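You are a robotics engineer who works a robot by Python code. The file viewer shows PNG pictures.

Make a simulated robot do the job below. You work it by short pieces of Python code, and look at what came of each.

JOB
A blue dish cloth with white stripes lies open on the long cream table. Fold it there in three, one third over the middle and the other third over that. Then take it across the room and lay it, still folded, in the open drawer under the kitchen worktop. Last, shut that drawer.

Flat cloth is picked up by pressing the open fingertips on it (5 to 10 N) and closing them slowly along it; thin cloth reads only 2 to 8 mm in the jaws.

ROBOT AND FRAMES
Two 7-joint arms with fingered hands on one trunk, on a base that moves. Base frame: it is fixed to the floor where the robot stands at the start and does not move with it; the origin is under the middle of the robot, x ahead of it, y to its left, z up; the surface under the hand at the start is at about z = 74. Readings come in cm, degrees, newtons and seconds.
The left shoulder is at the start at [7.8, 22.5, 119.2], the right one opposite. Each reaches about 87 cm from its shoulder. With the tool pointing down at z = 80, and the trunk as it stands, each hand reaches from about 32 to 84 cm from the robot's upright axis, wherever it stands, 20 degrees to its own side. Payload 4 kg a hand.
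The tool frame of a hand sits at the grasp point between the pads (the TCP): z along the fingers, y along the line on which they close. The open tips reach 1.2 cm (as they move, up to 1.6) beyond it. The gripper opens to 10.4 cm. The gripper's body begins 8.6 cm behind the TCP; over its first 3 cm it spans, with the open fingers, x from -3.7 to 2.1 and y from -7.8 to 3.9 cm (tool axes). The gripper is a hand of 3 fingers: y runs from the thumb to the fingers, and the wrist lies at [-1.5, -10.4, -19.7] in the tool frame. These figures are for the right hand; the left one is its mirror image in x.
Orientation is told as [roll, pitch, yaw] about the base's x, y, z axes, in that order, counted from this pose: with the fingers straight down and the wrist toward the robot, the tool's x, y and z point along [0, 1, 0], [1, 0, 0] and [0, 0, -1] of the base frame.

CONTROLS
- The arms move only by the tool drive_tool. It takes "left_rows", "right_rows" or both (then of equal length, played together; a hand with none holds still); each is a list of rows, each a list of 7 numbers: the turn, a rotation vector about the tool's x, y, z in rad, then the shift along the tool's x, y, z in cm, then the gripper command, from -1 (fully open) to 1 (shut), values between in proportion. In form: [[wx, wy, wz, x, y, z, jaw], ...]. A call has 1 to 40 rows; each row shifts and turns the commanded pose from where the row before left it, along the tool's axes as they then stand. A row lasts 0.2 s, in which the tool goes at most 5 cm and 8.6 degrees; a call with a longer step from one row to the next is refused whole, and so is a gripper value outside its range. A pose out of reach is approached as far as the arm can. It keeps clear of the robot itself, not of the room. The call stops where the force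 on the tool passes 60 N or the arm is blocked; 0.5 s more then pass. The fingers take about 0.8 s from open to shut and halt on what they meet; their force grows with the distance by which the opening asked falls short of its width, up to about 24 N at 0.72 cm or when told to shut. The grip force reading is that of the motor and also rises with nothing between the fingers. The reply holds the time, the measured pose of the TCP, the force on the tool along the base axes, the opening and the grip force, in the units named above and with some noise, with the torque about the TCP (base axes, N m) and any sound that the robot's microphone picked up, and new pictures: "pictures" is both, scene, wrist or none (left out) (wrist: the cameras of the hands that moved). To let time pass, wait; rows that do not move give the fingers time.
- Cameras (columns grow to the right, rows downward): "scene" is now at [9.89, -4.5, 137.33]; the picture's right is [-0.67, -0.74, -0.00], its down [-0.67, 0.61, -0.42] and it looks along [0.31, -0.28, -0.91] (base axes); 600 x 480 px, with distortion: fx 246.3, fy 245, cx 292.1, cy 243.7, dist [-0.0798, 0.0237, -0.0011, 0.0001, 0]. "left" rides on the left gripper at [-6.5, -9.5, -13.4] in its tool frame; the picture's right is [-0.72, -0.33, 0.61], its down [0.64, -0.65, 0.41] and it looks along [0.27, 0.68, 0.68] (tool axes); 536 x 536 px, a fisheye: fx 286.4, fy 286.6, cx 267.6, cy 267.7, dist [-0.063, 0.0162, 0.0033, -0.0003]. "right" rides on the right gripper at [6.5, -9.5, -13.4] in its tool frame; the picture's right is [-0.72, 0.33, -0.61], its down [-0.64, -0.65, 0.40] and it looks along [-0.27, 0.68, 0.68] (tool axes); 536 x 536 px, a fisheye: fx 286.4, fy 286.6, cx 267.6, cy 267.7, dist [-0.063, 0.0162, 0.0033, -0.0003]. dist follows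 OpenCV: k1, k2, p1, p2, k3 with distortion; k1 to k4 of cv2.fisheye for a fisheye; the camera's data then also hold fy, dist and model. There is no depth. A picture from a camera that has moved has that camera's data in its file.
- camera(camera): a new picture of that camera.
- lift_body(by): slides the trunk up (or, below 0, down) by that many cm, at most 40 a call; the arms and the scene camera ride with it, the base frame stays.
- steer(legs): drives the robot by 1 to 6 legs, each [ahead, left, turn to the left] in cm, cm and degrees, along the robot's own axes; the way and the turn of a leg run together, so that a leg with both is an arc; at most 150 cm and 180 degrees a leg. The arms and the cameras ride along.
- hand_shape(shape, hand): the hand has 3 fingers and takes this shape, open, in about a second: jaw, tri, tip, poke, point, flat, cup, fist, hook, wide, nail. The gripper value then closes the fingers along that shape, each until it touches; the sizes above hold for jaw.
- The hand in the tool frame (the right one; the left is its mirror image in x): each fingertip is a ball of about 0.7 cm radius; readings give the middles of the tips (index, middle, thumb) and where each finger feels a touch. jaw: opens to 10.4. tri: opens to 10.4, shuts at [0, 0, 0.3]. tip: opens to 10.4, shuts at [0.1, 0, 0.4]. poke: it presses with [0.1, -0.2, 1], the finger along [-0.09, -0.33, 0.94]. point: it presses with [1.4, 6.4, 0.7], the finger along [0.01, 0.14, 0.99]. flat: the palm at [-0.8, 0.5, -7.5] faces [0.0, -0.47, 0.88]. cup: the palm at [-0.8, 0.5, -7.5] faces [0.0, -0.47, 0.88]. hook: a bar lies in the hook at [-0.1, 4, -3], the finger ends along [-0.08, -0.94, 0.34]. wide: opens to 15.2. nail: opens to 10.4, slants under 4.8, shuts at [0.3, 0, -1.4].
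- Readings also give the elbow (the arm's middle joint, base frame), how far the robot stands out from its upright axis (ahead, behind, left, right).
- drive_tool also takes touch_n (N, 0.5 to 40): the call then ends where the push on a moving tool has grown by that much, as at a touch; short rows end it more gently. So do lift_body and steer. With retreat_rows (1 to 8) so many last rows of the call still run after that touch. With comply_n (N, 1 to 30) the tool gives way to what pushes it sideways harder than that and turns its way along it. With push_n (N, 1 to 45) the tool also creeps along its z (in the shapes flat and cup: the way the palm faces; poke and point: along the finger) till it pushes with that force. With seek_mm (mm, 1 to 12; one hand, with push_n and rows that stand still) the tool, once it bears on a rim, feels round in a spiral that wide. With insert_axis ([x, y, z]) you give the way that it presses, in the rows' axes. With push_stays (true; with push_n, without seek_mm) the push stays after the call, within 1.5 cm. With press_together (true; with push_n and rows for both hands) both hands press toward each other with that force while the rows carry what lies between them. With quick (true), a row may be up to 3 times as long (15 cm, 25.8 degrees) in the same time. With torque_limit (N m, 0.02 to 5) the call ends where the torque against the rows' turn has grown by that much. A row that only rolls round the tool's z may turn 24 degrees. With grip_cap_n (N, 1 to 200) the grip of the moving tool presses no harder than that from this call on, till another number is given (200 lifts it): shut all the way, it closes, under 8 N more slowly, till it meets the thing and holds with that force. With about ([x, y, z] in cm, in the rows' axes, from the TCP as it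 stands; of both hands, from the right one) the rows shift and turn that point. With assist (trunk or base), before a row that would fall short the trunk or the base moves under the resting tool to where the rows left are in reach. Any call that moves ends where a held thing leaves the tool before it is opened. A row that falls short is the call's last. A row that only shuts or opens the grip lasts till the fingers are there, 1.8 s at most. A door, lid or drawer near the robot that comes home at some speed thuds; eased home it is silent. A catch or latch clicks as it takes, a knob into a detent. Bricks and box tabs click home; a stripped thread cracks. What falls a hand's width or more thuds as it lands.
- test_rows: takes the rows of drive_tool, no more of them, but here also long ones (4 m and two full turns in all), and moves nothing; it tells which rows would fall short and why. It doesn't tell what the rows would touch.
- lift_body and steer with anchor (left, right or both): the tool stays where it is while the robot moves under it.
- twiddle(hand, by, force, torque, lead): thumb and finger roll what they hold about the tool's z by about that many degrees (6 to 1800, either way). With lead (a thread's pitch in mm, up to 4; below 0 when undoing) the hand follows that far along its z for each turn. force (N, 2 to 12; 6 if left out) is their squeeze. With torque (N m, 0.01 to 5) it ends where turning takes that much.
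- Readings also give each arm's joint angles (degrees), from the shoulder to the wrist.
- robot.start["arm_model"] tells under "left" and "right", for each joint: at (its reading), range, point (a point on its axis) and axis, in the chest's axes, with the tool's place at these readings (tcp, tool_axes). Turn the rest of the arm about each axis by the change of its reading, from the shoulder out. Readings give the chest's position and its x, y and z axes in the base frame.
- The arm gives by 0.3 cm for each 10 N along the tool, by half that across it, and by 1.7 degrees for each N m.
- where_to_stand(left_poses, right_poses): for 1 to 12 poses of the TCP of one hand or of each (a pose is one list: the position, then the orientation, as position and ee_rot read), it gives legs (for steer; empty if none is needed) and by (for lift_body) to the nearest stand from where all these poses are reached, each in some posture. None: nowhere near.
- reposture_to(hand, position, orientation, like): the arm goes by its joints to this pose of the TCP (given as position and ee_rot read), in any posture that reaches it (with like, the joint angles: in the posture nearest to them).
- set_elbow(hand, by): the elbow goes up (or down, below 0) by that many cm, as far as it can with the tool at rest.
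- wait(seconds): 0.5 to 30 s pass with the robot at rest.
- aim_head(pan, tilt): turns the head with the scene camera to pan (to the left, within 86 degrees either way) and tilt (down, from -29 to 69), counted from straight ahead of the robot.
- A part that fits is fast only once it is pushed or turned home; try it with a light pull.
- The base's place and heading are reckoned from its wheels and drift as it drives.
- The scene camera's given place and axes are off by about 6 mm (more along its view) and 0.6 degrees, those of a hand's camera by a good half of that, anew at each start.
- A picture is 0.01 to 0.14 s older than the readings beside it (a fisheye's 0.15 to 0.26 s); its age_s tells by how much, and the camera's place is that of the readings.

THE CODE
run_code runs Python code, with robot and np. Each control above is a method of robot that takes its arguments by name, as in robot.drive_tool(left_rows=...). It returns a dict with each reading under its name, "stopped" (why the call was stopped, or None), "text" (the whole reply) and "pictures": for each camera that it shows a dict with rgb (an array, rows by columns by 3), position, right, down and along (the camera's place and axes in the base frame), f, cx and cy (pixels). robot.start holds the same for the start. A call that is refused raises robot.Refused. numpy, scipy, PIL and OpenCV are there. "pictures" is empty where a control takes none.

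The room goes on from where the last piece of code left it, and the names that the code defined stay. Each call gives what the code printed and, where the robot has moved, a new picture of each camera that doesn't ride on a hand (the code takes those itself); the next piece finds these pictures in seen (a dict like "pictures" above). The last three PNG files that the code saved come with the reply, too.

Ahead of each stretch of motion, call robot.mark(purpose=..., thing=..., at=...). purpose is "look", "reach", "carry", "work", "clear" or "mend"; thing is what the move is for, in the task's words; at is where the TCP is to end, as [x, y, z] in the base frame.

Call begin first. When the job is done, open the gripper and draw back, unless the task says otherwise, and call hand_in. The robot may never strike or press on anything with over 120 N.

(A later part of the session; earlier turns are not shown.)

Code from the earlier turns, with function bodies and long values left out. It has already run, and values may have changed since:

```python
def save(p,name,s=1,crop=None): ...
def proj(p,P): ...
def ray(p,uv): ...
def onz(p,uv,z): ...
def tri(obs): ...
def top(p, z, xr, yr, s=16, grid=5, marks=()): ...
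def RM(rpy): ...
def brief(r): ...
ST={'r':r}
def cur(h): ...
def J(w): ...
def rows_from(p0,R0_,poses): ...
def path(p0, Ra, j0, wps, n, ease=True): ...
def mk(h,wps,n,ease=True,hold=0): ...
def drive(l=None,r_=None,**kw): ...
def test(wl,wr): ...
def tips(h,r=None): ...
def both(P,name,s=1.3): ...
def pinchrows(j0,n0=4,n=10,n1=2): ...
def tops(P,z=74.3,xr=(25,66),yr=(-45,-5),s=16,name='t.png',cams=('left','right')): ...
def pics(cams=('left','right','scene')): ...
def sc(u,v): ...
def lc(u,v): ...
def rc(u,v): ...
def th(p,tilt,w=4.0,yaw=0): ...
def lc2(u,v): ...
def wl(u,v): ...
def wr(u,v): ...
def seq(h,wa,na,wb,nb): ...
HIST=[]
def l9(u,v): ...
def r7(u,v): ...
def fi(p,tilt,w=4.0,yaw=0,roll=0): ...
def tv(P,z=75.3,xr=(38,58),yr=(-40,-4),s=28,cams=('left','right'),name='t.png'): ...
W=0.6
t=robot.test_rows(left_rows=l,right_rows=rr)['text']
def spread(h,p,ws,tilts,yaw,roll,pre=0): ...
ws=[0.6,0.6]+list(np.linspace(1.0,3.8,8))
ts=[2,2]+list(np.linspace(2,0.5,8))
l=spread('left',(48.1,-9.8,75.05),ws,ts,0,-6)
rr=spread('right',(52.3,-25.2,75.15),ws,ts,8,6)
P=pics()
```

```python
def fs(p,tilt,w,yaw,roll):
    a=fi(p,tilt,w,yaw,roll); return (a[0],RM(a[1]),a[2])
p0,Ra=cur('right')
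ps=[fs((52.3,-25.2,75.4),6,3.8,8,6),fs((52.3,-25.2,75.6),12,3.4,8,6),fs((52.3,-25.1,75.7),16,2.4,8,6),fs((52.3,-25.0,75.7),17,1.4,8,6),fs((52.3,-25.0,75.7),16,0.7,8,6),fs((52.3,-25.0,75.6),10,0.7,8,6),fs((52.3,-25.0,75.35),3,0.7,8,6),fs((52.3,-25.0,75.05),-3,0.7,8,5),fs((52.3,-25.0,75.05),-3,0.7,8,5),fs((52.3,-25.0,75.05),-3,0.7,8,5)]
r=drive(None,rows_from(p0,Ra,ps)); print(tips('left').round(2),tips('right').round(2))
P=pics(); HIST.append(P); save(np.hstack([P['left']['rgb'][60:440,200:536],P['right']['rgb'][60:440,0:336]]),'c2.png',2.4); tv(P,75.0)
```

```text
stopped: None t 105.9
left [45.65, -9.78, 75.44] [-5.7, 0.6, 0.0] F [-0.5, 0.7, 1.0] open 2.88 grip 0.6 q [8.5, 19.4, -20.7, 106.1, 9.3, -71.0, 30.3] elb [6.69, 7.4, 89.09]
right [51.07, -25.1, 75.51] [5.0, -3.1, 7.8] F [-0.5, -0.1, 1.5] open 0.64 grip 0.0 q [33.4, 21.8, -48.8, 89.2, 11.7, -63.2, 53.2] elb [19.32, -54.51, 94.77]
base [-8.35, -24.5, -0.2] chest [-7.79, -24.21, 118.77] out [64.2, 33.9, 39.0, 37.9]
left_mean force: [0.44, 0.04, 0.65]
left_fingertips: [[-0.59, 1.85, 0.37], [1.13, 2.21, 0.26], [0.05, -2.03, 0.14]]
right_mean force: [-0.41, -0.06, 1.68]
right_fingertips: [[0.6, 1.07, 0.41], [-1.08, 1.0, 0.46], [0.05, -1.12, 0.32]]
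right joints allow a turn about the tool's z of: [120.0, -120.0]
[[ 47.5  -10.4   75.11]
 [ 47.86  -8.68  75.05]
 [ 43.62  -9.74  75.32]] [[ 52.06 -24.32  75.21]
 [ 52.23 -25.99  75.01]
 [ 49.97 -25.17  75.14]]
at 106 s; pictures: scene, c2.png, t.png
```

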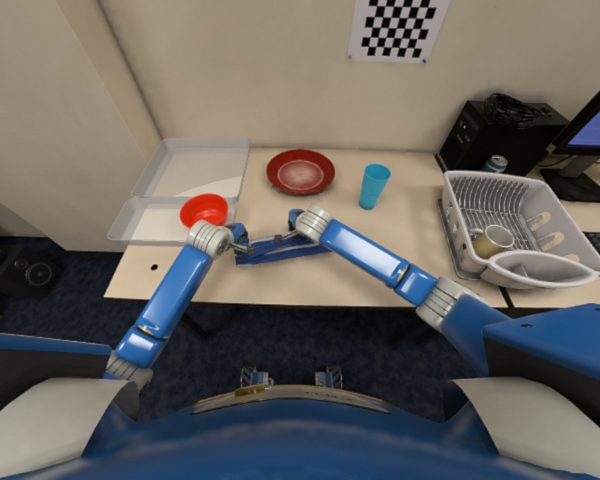

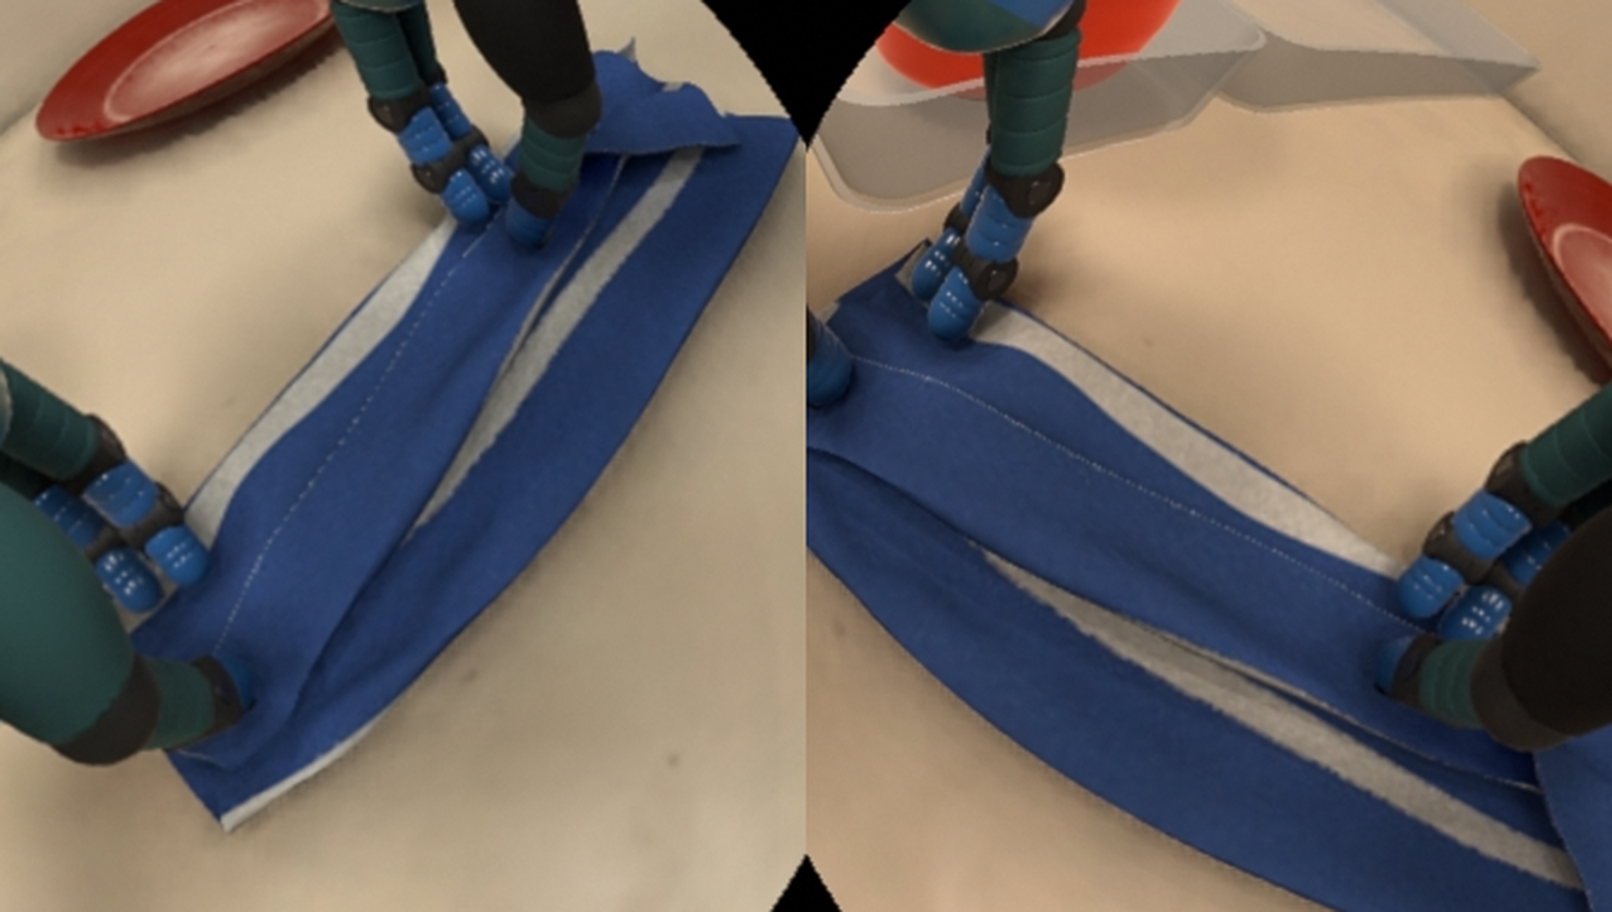

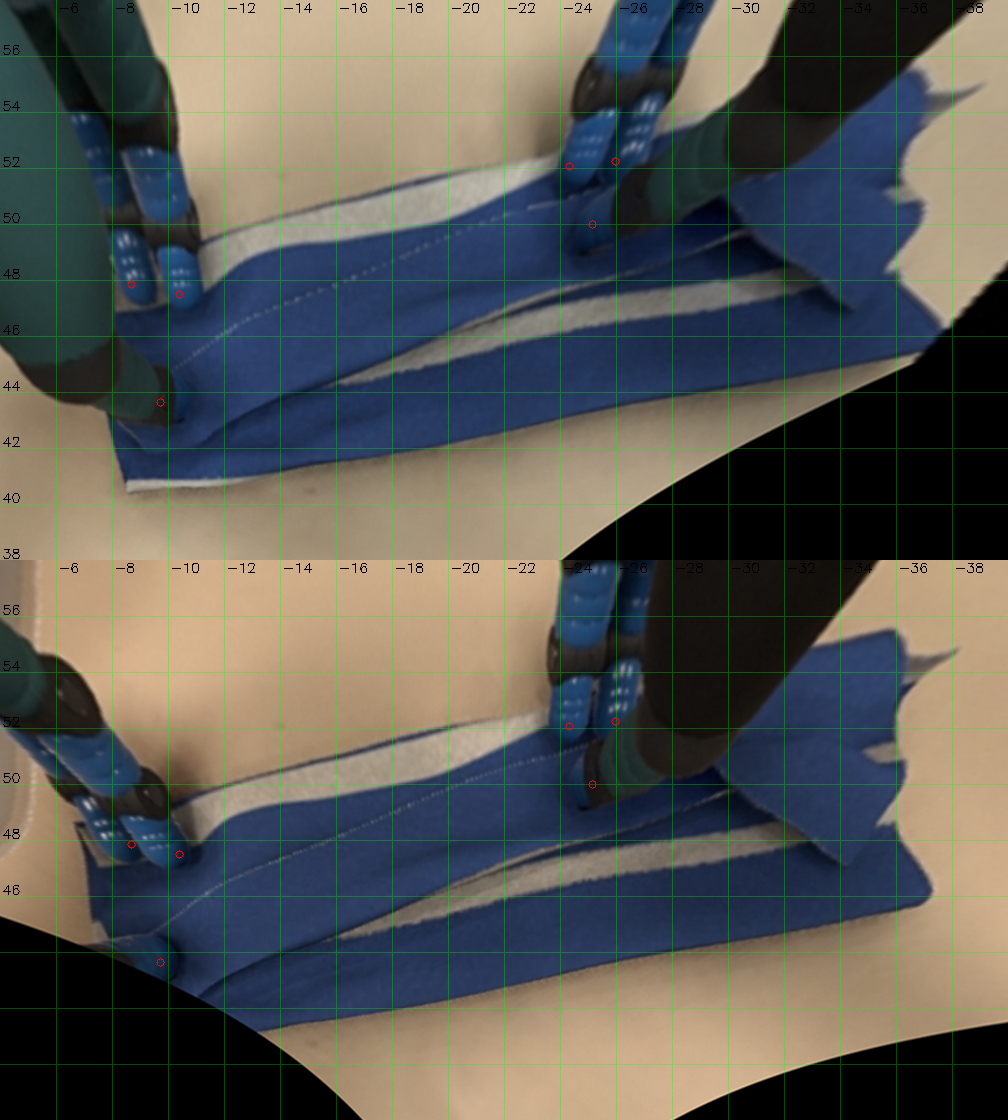

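```python
wr_=list(np.linspace(1.1,7.2,16)); tr_=list(np.linspace(-3,-1.6,16))
wl_=[3.8]*6+list(np.linspace(4.15,7.3,10)); tl_=[0.5]*6+list(np.linspace(0.4,0,10))
l=spread('left',(48.1,-9.8,75.05),wl_+[7.3]*2,tl_+[0]*2,0,-6); rr=spread('right',(52.2,-25.1,75.07),wr_+[7.2]*2,tr_+[-1.6]*2,8,5)
r=drive(l,rr); print(tips('left').round(2),tips('right').round(2))
P=pics(); HIST.append(P); save(np.hstack([P['left']['rgb'][60:460,180:536],P['right']['rgb'][60:460,0:356]]),'c2.png',2.3); tv(P,75.0,xr=(36,58))
```

```text
stopped: None t 110.0
left [43.65, -9.78, 75.4] [-6.4, 0.1, 0.0] F [0.4, 0.0, 2.0] open 7.64 grip 0.0 q [5.2, 19.8, -20.9, 109.8, 8.5, -70.9, 30.8] elb [4.67, 7.98, 88.75]
right [48.1, -25.8, 75.52] [5.0, -1.5, 7.7] F [-0.9, 0.5, 3.7] open 7.61 grip 0.1 q [30.2, 23.5, -49.0, 95.3, 11.2, -67.0, 53.9] elb [17.78, -55.93, 93.91]
base [-8.35, -24.5, -0.2] chest [-7.94, -24.3, 118.72] out [63.3, 33.9, 39.3, 39.0]
left_mean force: [-0.26, -1.07, 0.98]
left_fingertips: [[-0.64, 4.31, 0.42], [1.12, 4.42, 0.37], [0.0, -4.46, 0.35]]
right_mean force: [-0.11, 1.03, 3.52]
right_fingertips: [[0.56, 4.29, 0.36], [-1.09, 4.28, 0.44], [0.03, -4.55, 0.27]]
left joints allow a turn about the tool's z of: [220.0, -70.0]
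right joints allow a turn about the tool's z of: [100.0, -140.0]
[[ 47.96 -10.46  75.05]
 [ 48.07  -8.71  74.9 ]
 [ 39.19  -9.82  75.06]] [[ 52.28 -24.64  75.32]
 [ 52.49 -26.26  75.1 ]
 [ 43.59 -26.36  75.13]]
at 110 s; pictures: scene, c2.png, t.png
```

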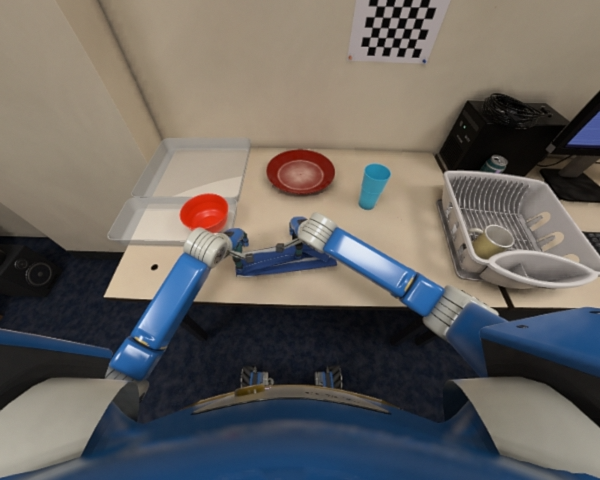

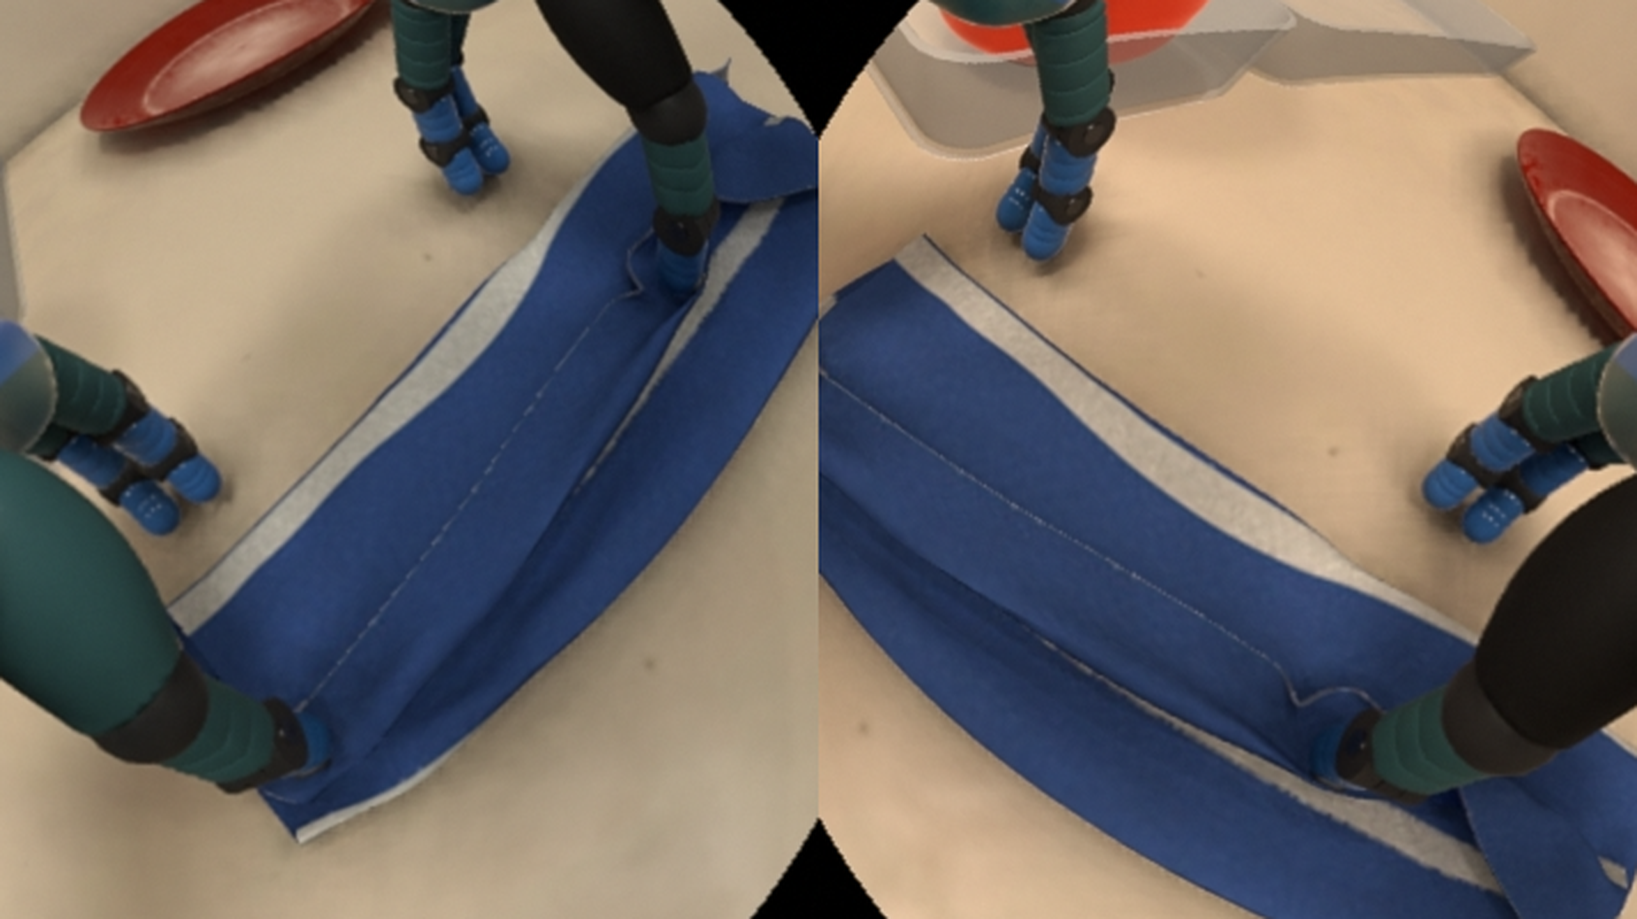

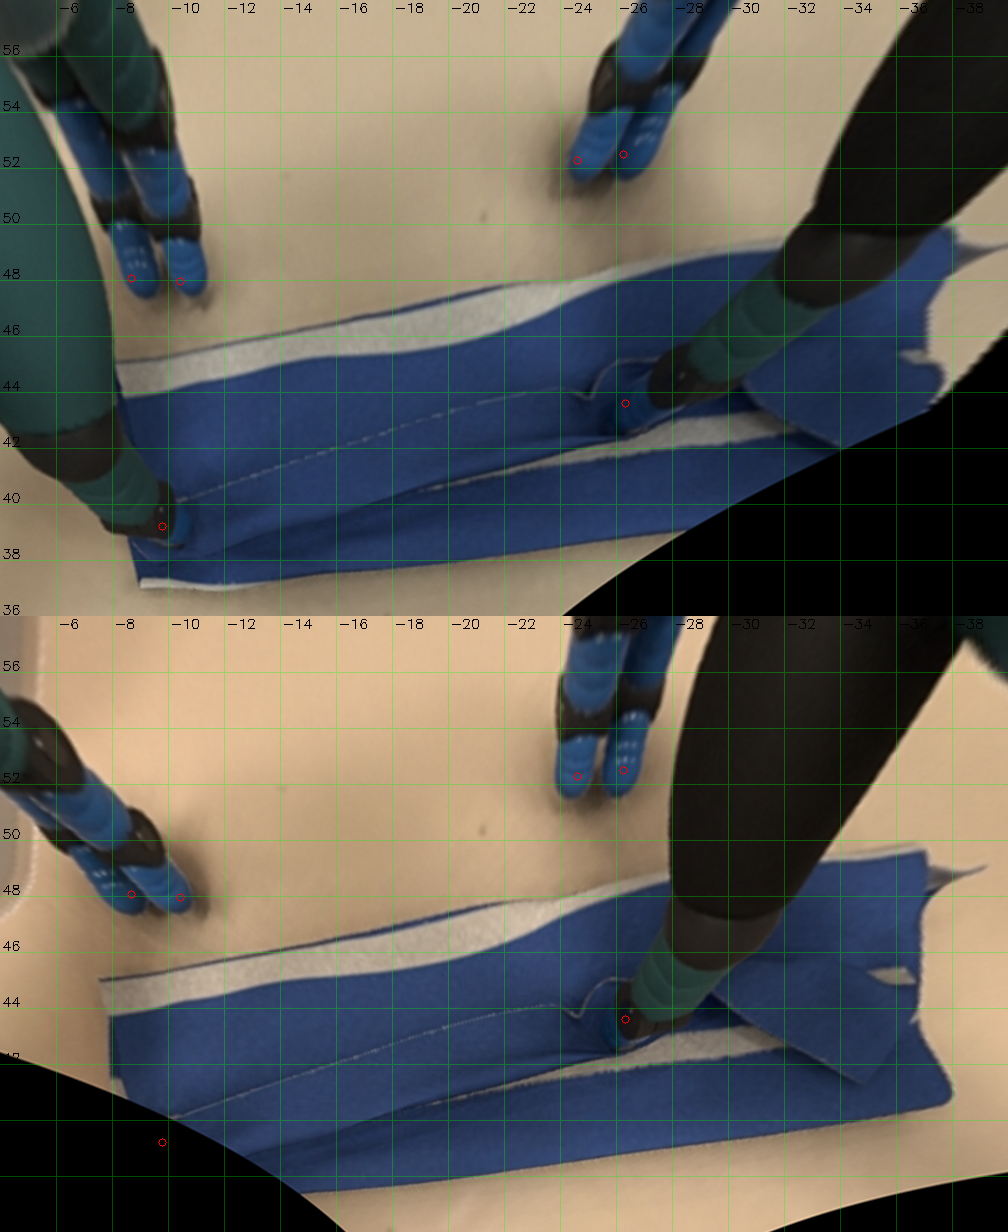

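```python
robot.mark(purpose="mend",thing="blue dish cloth: set the fingers on the flap behind the hem",at=[41,-11,78])
l=mk('left',[([43.65,-9.8,77.2],[-5,2,0],J(7.6)),fi((43.6,-10.8,77.3),10,3.0,6,-4)],7)
rr=mk('right',[([48.1,-25.8,77.3],[5,1,8],J(7.6)),fi((47.0,-27,77.3),10,3.0,10,4)],7)
r=drive(l,rr); print(tips('left').round(2),tips('right').round(2))
P=pics(); HIST.append(P); save(np.hstack([P['left']['rgb'][40:460,180:536],P['right']['rgb'][40:460,0:356]]),'c2.png',2.3); tv(P,75.2,xr=(34,54)); save(P['scene'],'c3.png',9,(220,215,345,295))
```

```text
stopped: None t 111.9
left [41.41, -10.84, 78.21] [-3.5, 9.8, 6.1] F [-0.6, -0.4, -1.6] open 3.08 grip 0.1 q [9.8, 16.4, -21.3, 112.7, 6.8, -90.1, 35.8] elb [7.63, 6.21, 88.95]
right [44.89, -27.41, 77.9] [4.1, 9.9, 10.2] F [0.1, 0.0, 0.0] open 3.25 grip 0.0 q [33.3, 26.5, -47.2, 99.7, 25.2, -78.6, 49.0] elb [19.1, -57.11, 95.74]
base [-8.34, -24.51, -0.2] chest [-7.74, -24.29, 118.84] out [59.7, 33.9, 37.1, 40.3]
left_fingertips: [[-0.61, 2.2, 0.33], [1.15, 2.21, 0.44], [0.07, -2.49, 0.29]]
right_fingertips: [[0.55, 1.95, 0.27], [-1.08, 2.3, 0.31], [0.15, -2.12, 0.19]]
left joints allow a turn about the tool's z of: [220.0, -60.0]
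right joints allow a turn about the tool's z of: [140.0, -140.0]
[[ 43.58 -11.24  77.55]
 [ 43.37  -9.5   77.33]
 [ 38.91 -11.05  78.34]] [[ 46.64 -26.52  77.34]
 [ 47.24 -28.06  77.12]
 [ 42.78 -27.62  78.09]]
at 112 s; pictures: scene, c2.png, t.png, c3.png
```

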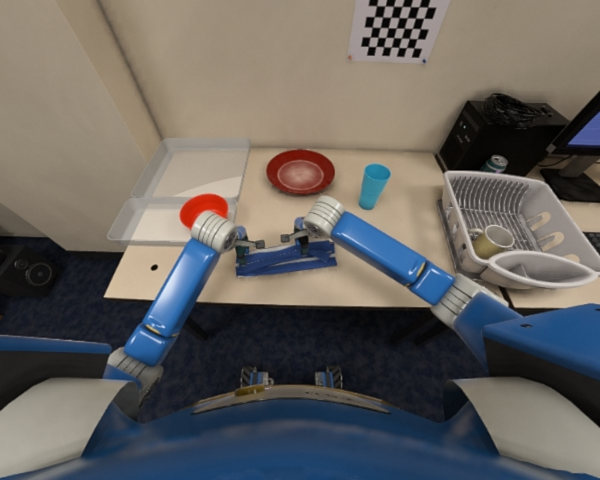

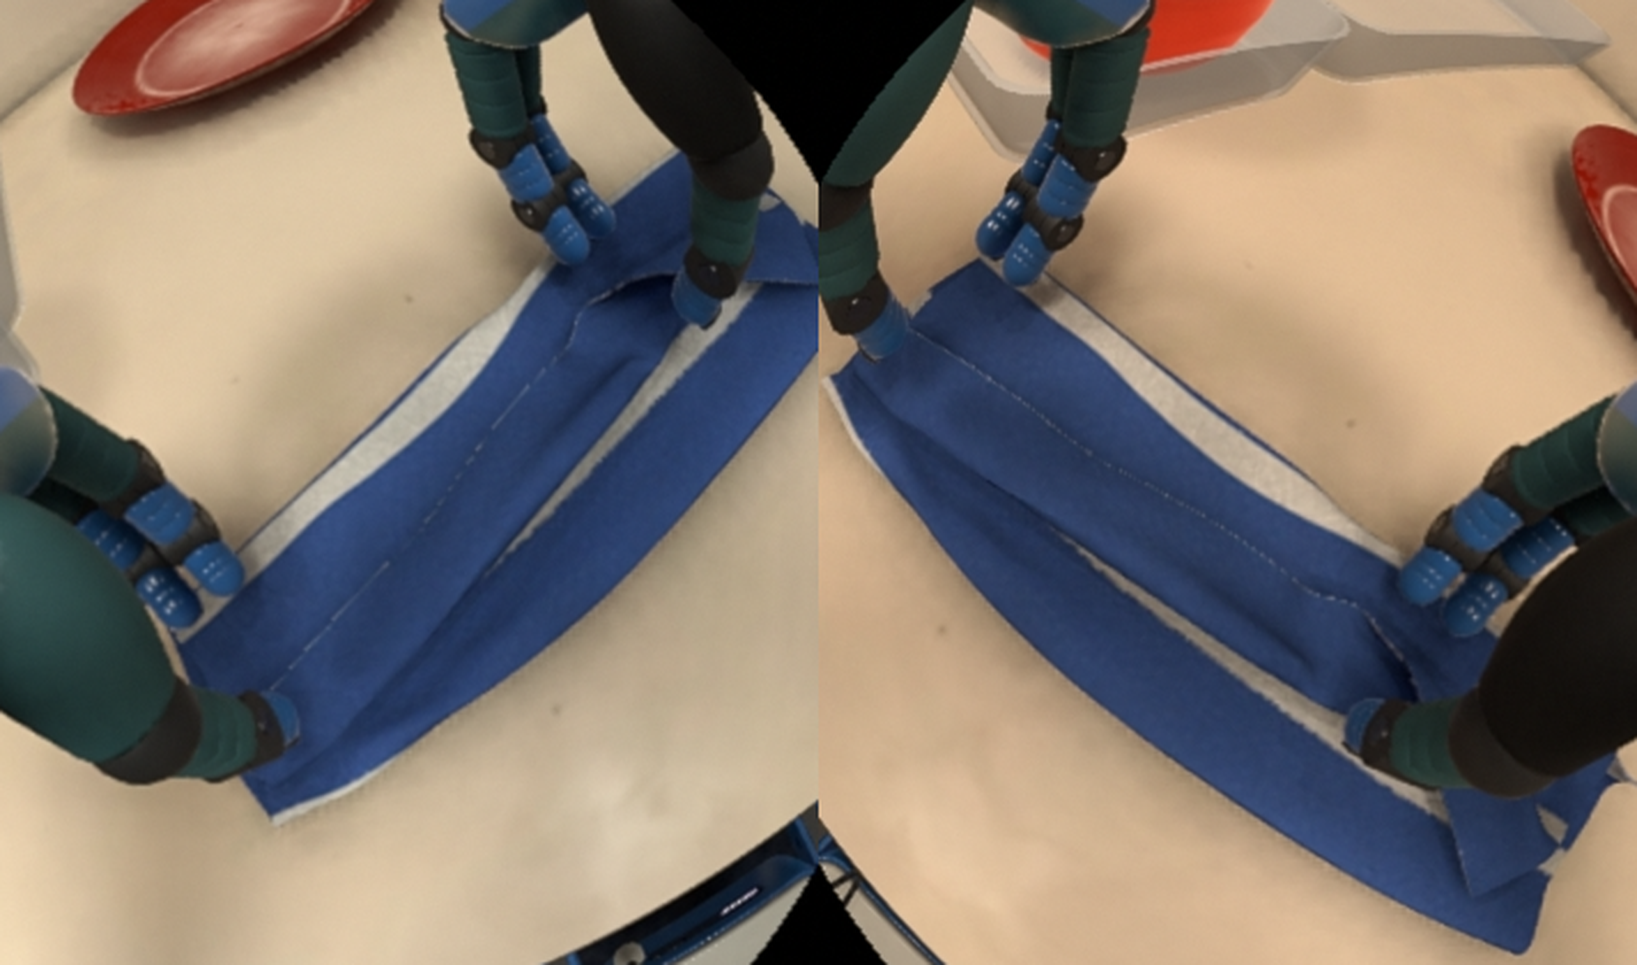

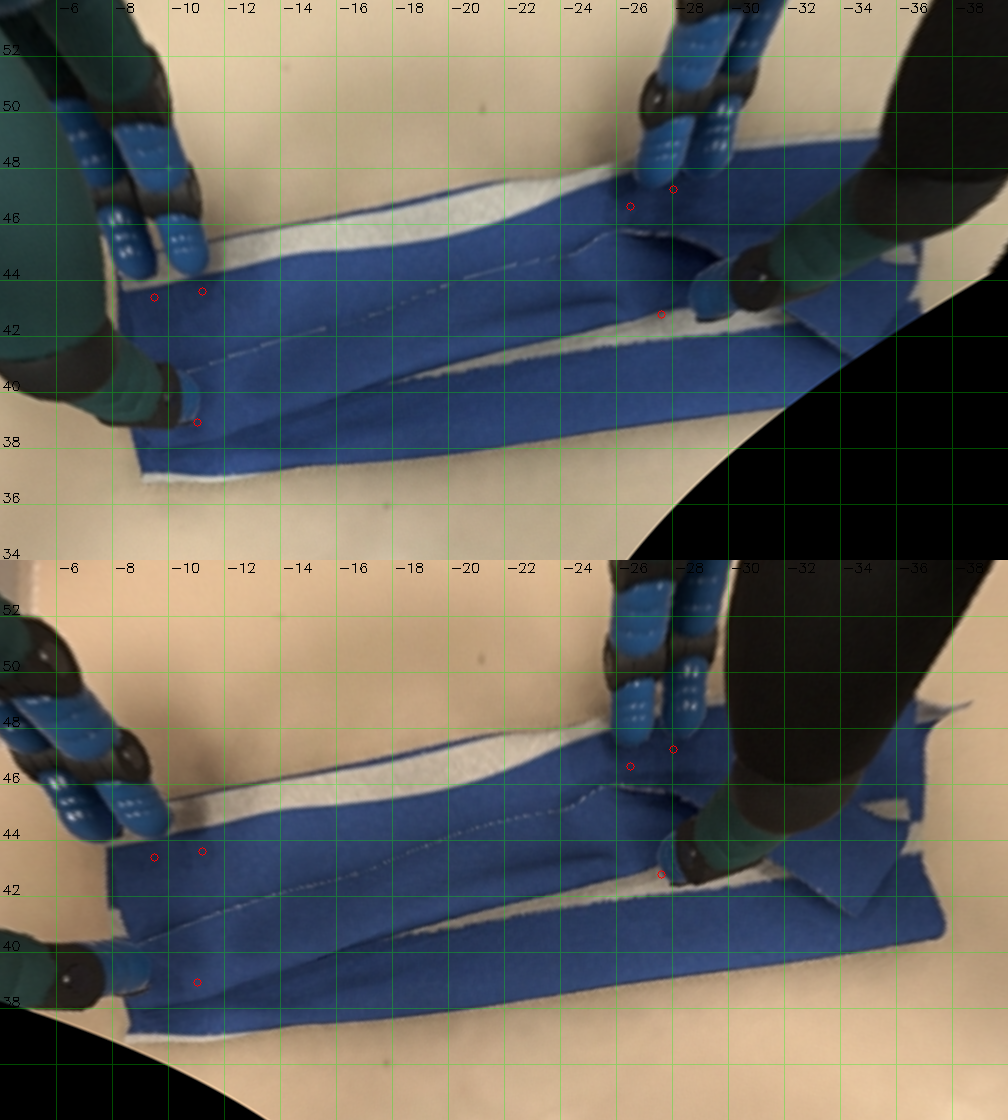

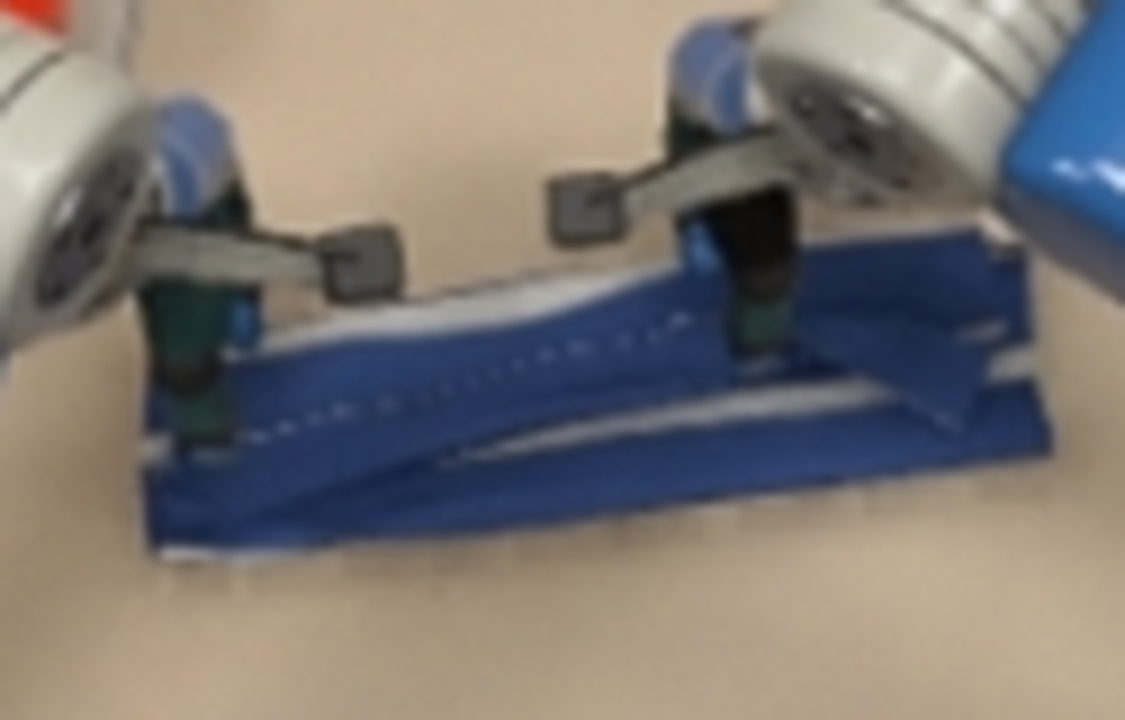

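```python
robot.mark(purpose="mend",thing="blue dish cloth: pin the flap and rub the hem out",at=[39,-10.8,75.4])
PL=(43.1,-10.4); PR=(46.9,-24.6)
l=mk('left',[fi((*PL,76.8),6,1.7,6,-4),fi((*PL,75.25),2,1.7,6,-4)],6,ease=False)
rr=mk('right',[fi((*PR,76.8),6,1.2,11,4),fi((*PR,75.25),2,1.2,11,4)],6,ease=False)
r=drive(l,rr)
r=drive([[0,0,0,0,0,0,J(1.7)]]*5,[[0,0,0,0,0,0,J(1.2)]]*5,push_n=7)
print(tips('left').round(2),tips('right').round(2),r['left_wrist_torque'],r['right_wrist_torque'])
P=pics(); HIST.append(P); save(np.hstack([P['left']['rgb'][40:460,180:536],P['right']['rgb'][40:460,0:356]]),'c2.png',2.3); tv(P,74.8,xr=(34,54))
```

```text
stopped: None t 113.7
left [41.82, -10.65, 75.67] [-4.4, 2.4, 6.0] F [-0.2, 0.1, 1.0] open 1.5 grip 0.0 q [4.1, 17.3, -23.5, 112.5, 1.1, -77.7, 37.3] elb [4.48, 6.61, 88.47]
right [45.63, -24.67, 75.58] [4.0, 2.3, 11.1] F [0.9, 0.2, -0.3] open 0.99 grip 0.0 q [31.0, 23.8, -50.7, 97.7, 15.0, -70.7, 51.7] elb [17.98, -55.88, 94.45]
base [-8.35, -24.51, -0.2] chest [-7.74, -24.27, 118.84] out [59.3, 33.9, 37.8, 38.9]
left_fingertips: [[-0.6, 1.47, 0.38], [1.16, 1.55, 0.33], [0.01, -1.57, 0.33]]
right_fingertips: [[0.61, 1.15, 0.38], [-1.14, 1.32, 0.4], [0.07, -1.29, 0.36]]
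left joints allow a turn about the tool's z of: [230.0, -60.0]
right joints allow a turn about the tool's z of: [90.0, -150.0]
stopped: None t 115.2
left [41.77, -10.72, 75.25] [-4.5, 1.8, 6.0] F [-0.7, 1.6, 6.9] open 1.62 grip 0.1 q [4.0, 17.2, -23.6, 112.0, 0.7, -76.8, 37.4] elb [4.05, 6.37, 88.49]
right [45.81, -24.71, 75.54] [4.1, 1.7, 11.1] F [-0.3, -1.4, 7.6] open 1.1 grip 0.0 q [30.8, 23.5, -50.8, 97.0, 14.5, -69.9, 51.8] elb [18.0, -56.03, 94.09]
base [-8.35, -24.5, -0.2] chest [-8.03, -24.33, 118.95] out [59.3, 33.9, 37.7, 38.8]
left_mean force: [0.38, 0.56, 5.4]
left_fingertips: [[-0.6, 1.47, 0.38], [1.08, 1.48, 0.38], [0.01, -1.57, 0.33]]
right_mean force: [0.36, -0.97, 4.94]
right_fingertips: [[0.58, 1.31, 0.34], [-1.11, 1.18, 0.3], [0.03, -1.42, 0.29]]
left joints allow a turn about the tool's z of: [230.0, -60.0]
right joints allow a turn about the tool's z of: [90.0, -150.0]
[[ 43.29 -11.19  74.87]
 [ 43.12  -9.53  74.74]
 [ 40.2  -10.9   74.97]] [[ 46.97 -23.87  75.2 ]
 [ 47.17 -25.55  75.13]
 [ 44.4  -24.94  75.3 ]] [0.03, -0.06, 0.01] [-0.03, 0.01, 0.0]
at 115 s; pictures: scene, c2.png, t.png
```

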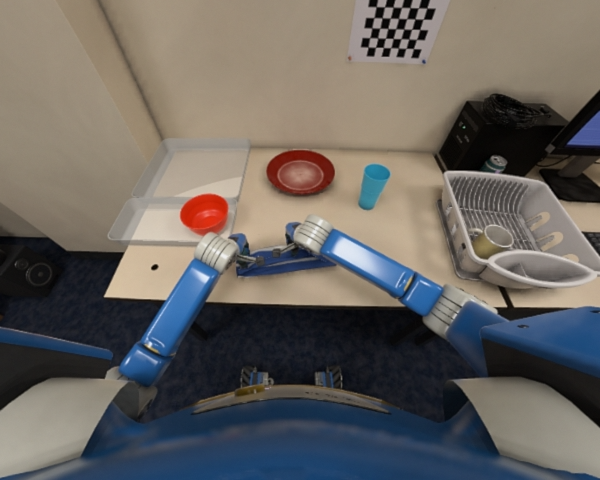

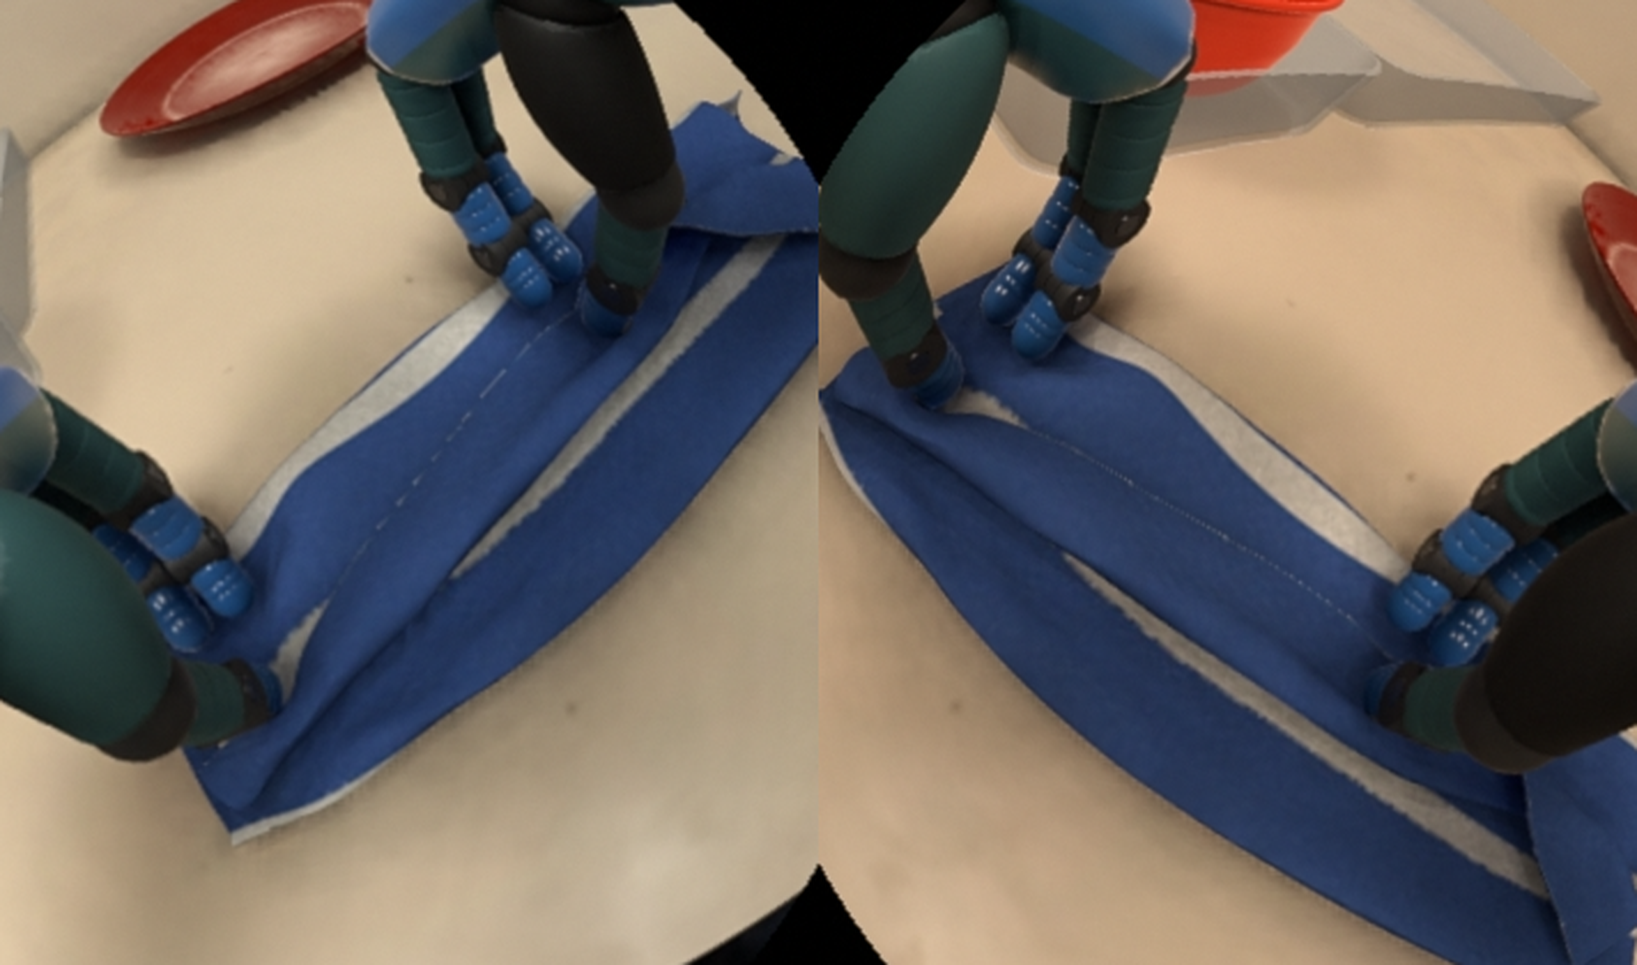

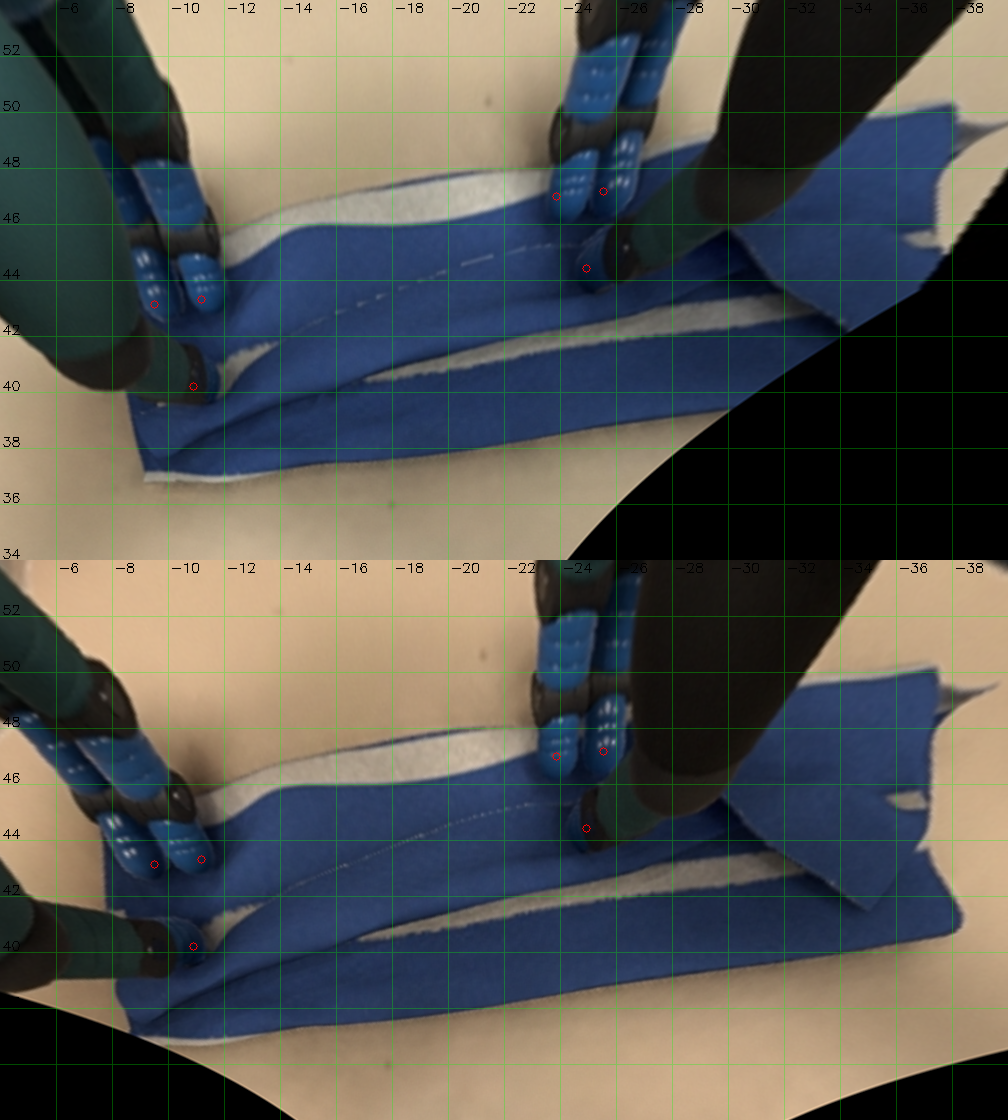

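```python
def spread2(h,w0,w1,t1,n,hold=2):
    p0,Ra=cur(h); rot=ST['r'][h+'_ee_rot']; F=p0+Ra@np.array([0,w0/2+0.72,0.4])
    ws=list(np.linspace(w0,w1,n+1)[1:])+[w1]*hold; ts=list(np.linspace(rot[1],t1,n+1)[1:])+[t1]*hold
    return rows_from(p0,Ra,[fs(F,t,w,rot[2],rot[0]) for w,t in zip(ws,ts)])
l=spread2('left',1.7,7.0,0.0,14); rr=spread2('right',1.2,7.0,0.3,14)
r=drive(l,rr,push_n=7)
print(tips('left').round(2),tips('right').round(2),r['left_wrist_torque'],r['right_wrist_torque'])
P=pics(); HIST.append(P); save(np.hstack([P['left']['rgb'][40:460,180:536],P['right']['rgb'][40:460,0:356]]),'c2.png',2.3); tv(P,74.8,xr=(32,54))
```

```text
stopped: None t 118.9
left [39.06, -11.04, 75.42] [-4.3, -0.7, 5.9] F [0.4, 0.2, 6.4] open 7.14 grip 0.1 q [-1.1, 17.7, -25.8, 116.9, -3.7, -74.9, 38.8] elb [0.96, 6.65, 88.25]
right [42.61, -25.21, 75.42] [4.1, -0.4, 11.2] F [1.0, 0.2, 7.1] open 7.06 grip 0.0 q [26.4, 25.6, -51.9, 103.9, 9.8, -70.8, 54.0] elb [15.55, -57.3, 93.37]
base [-8.34, -24.5, -0.2] chest [-8.02, -24.36, 118.95] out [58.2, 33.9, 37.9, 40.1]
left_mean force: [0.24, -0.52, 6.78]
left_fingertips: [[-0.68, 4.23, 0.41], [1.17, 4.47, 0.46], [-0.01, -4.29, 0.34]]
right_mean force: [-0.11, -0.64, 7.28]
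right_fingertips: [[0.61, 4.2, 0.43], [-1.12, 4.6, 0.36], [-0.01, -4.34, 0.29]]
left joints allow a turn about the tool's z of: [240.0, -60.0]
right joints allow a turn about the tool's z of: [80.0, -210.0]
[[ 43.34 -11.31  75.11]
 [ 43.4   -9.45  74.93]
 [ 34.8  -11.52  75.03]] [[ 46.61 -23.77  75.06]
 [ 47.34 -25.39  75.01]
 [ 38.35 -26.04  75.1 ]] [0.11, -0.35, -0.07] [-0.04, -0.41, -0.02]
at 119 s; pictures: scene, c2.png, t.png
```

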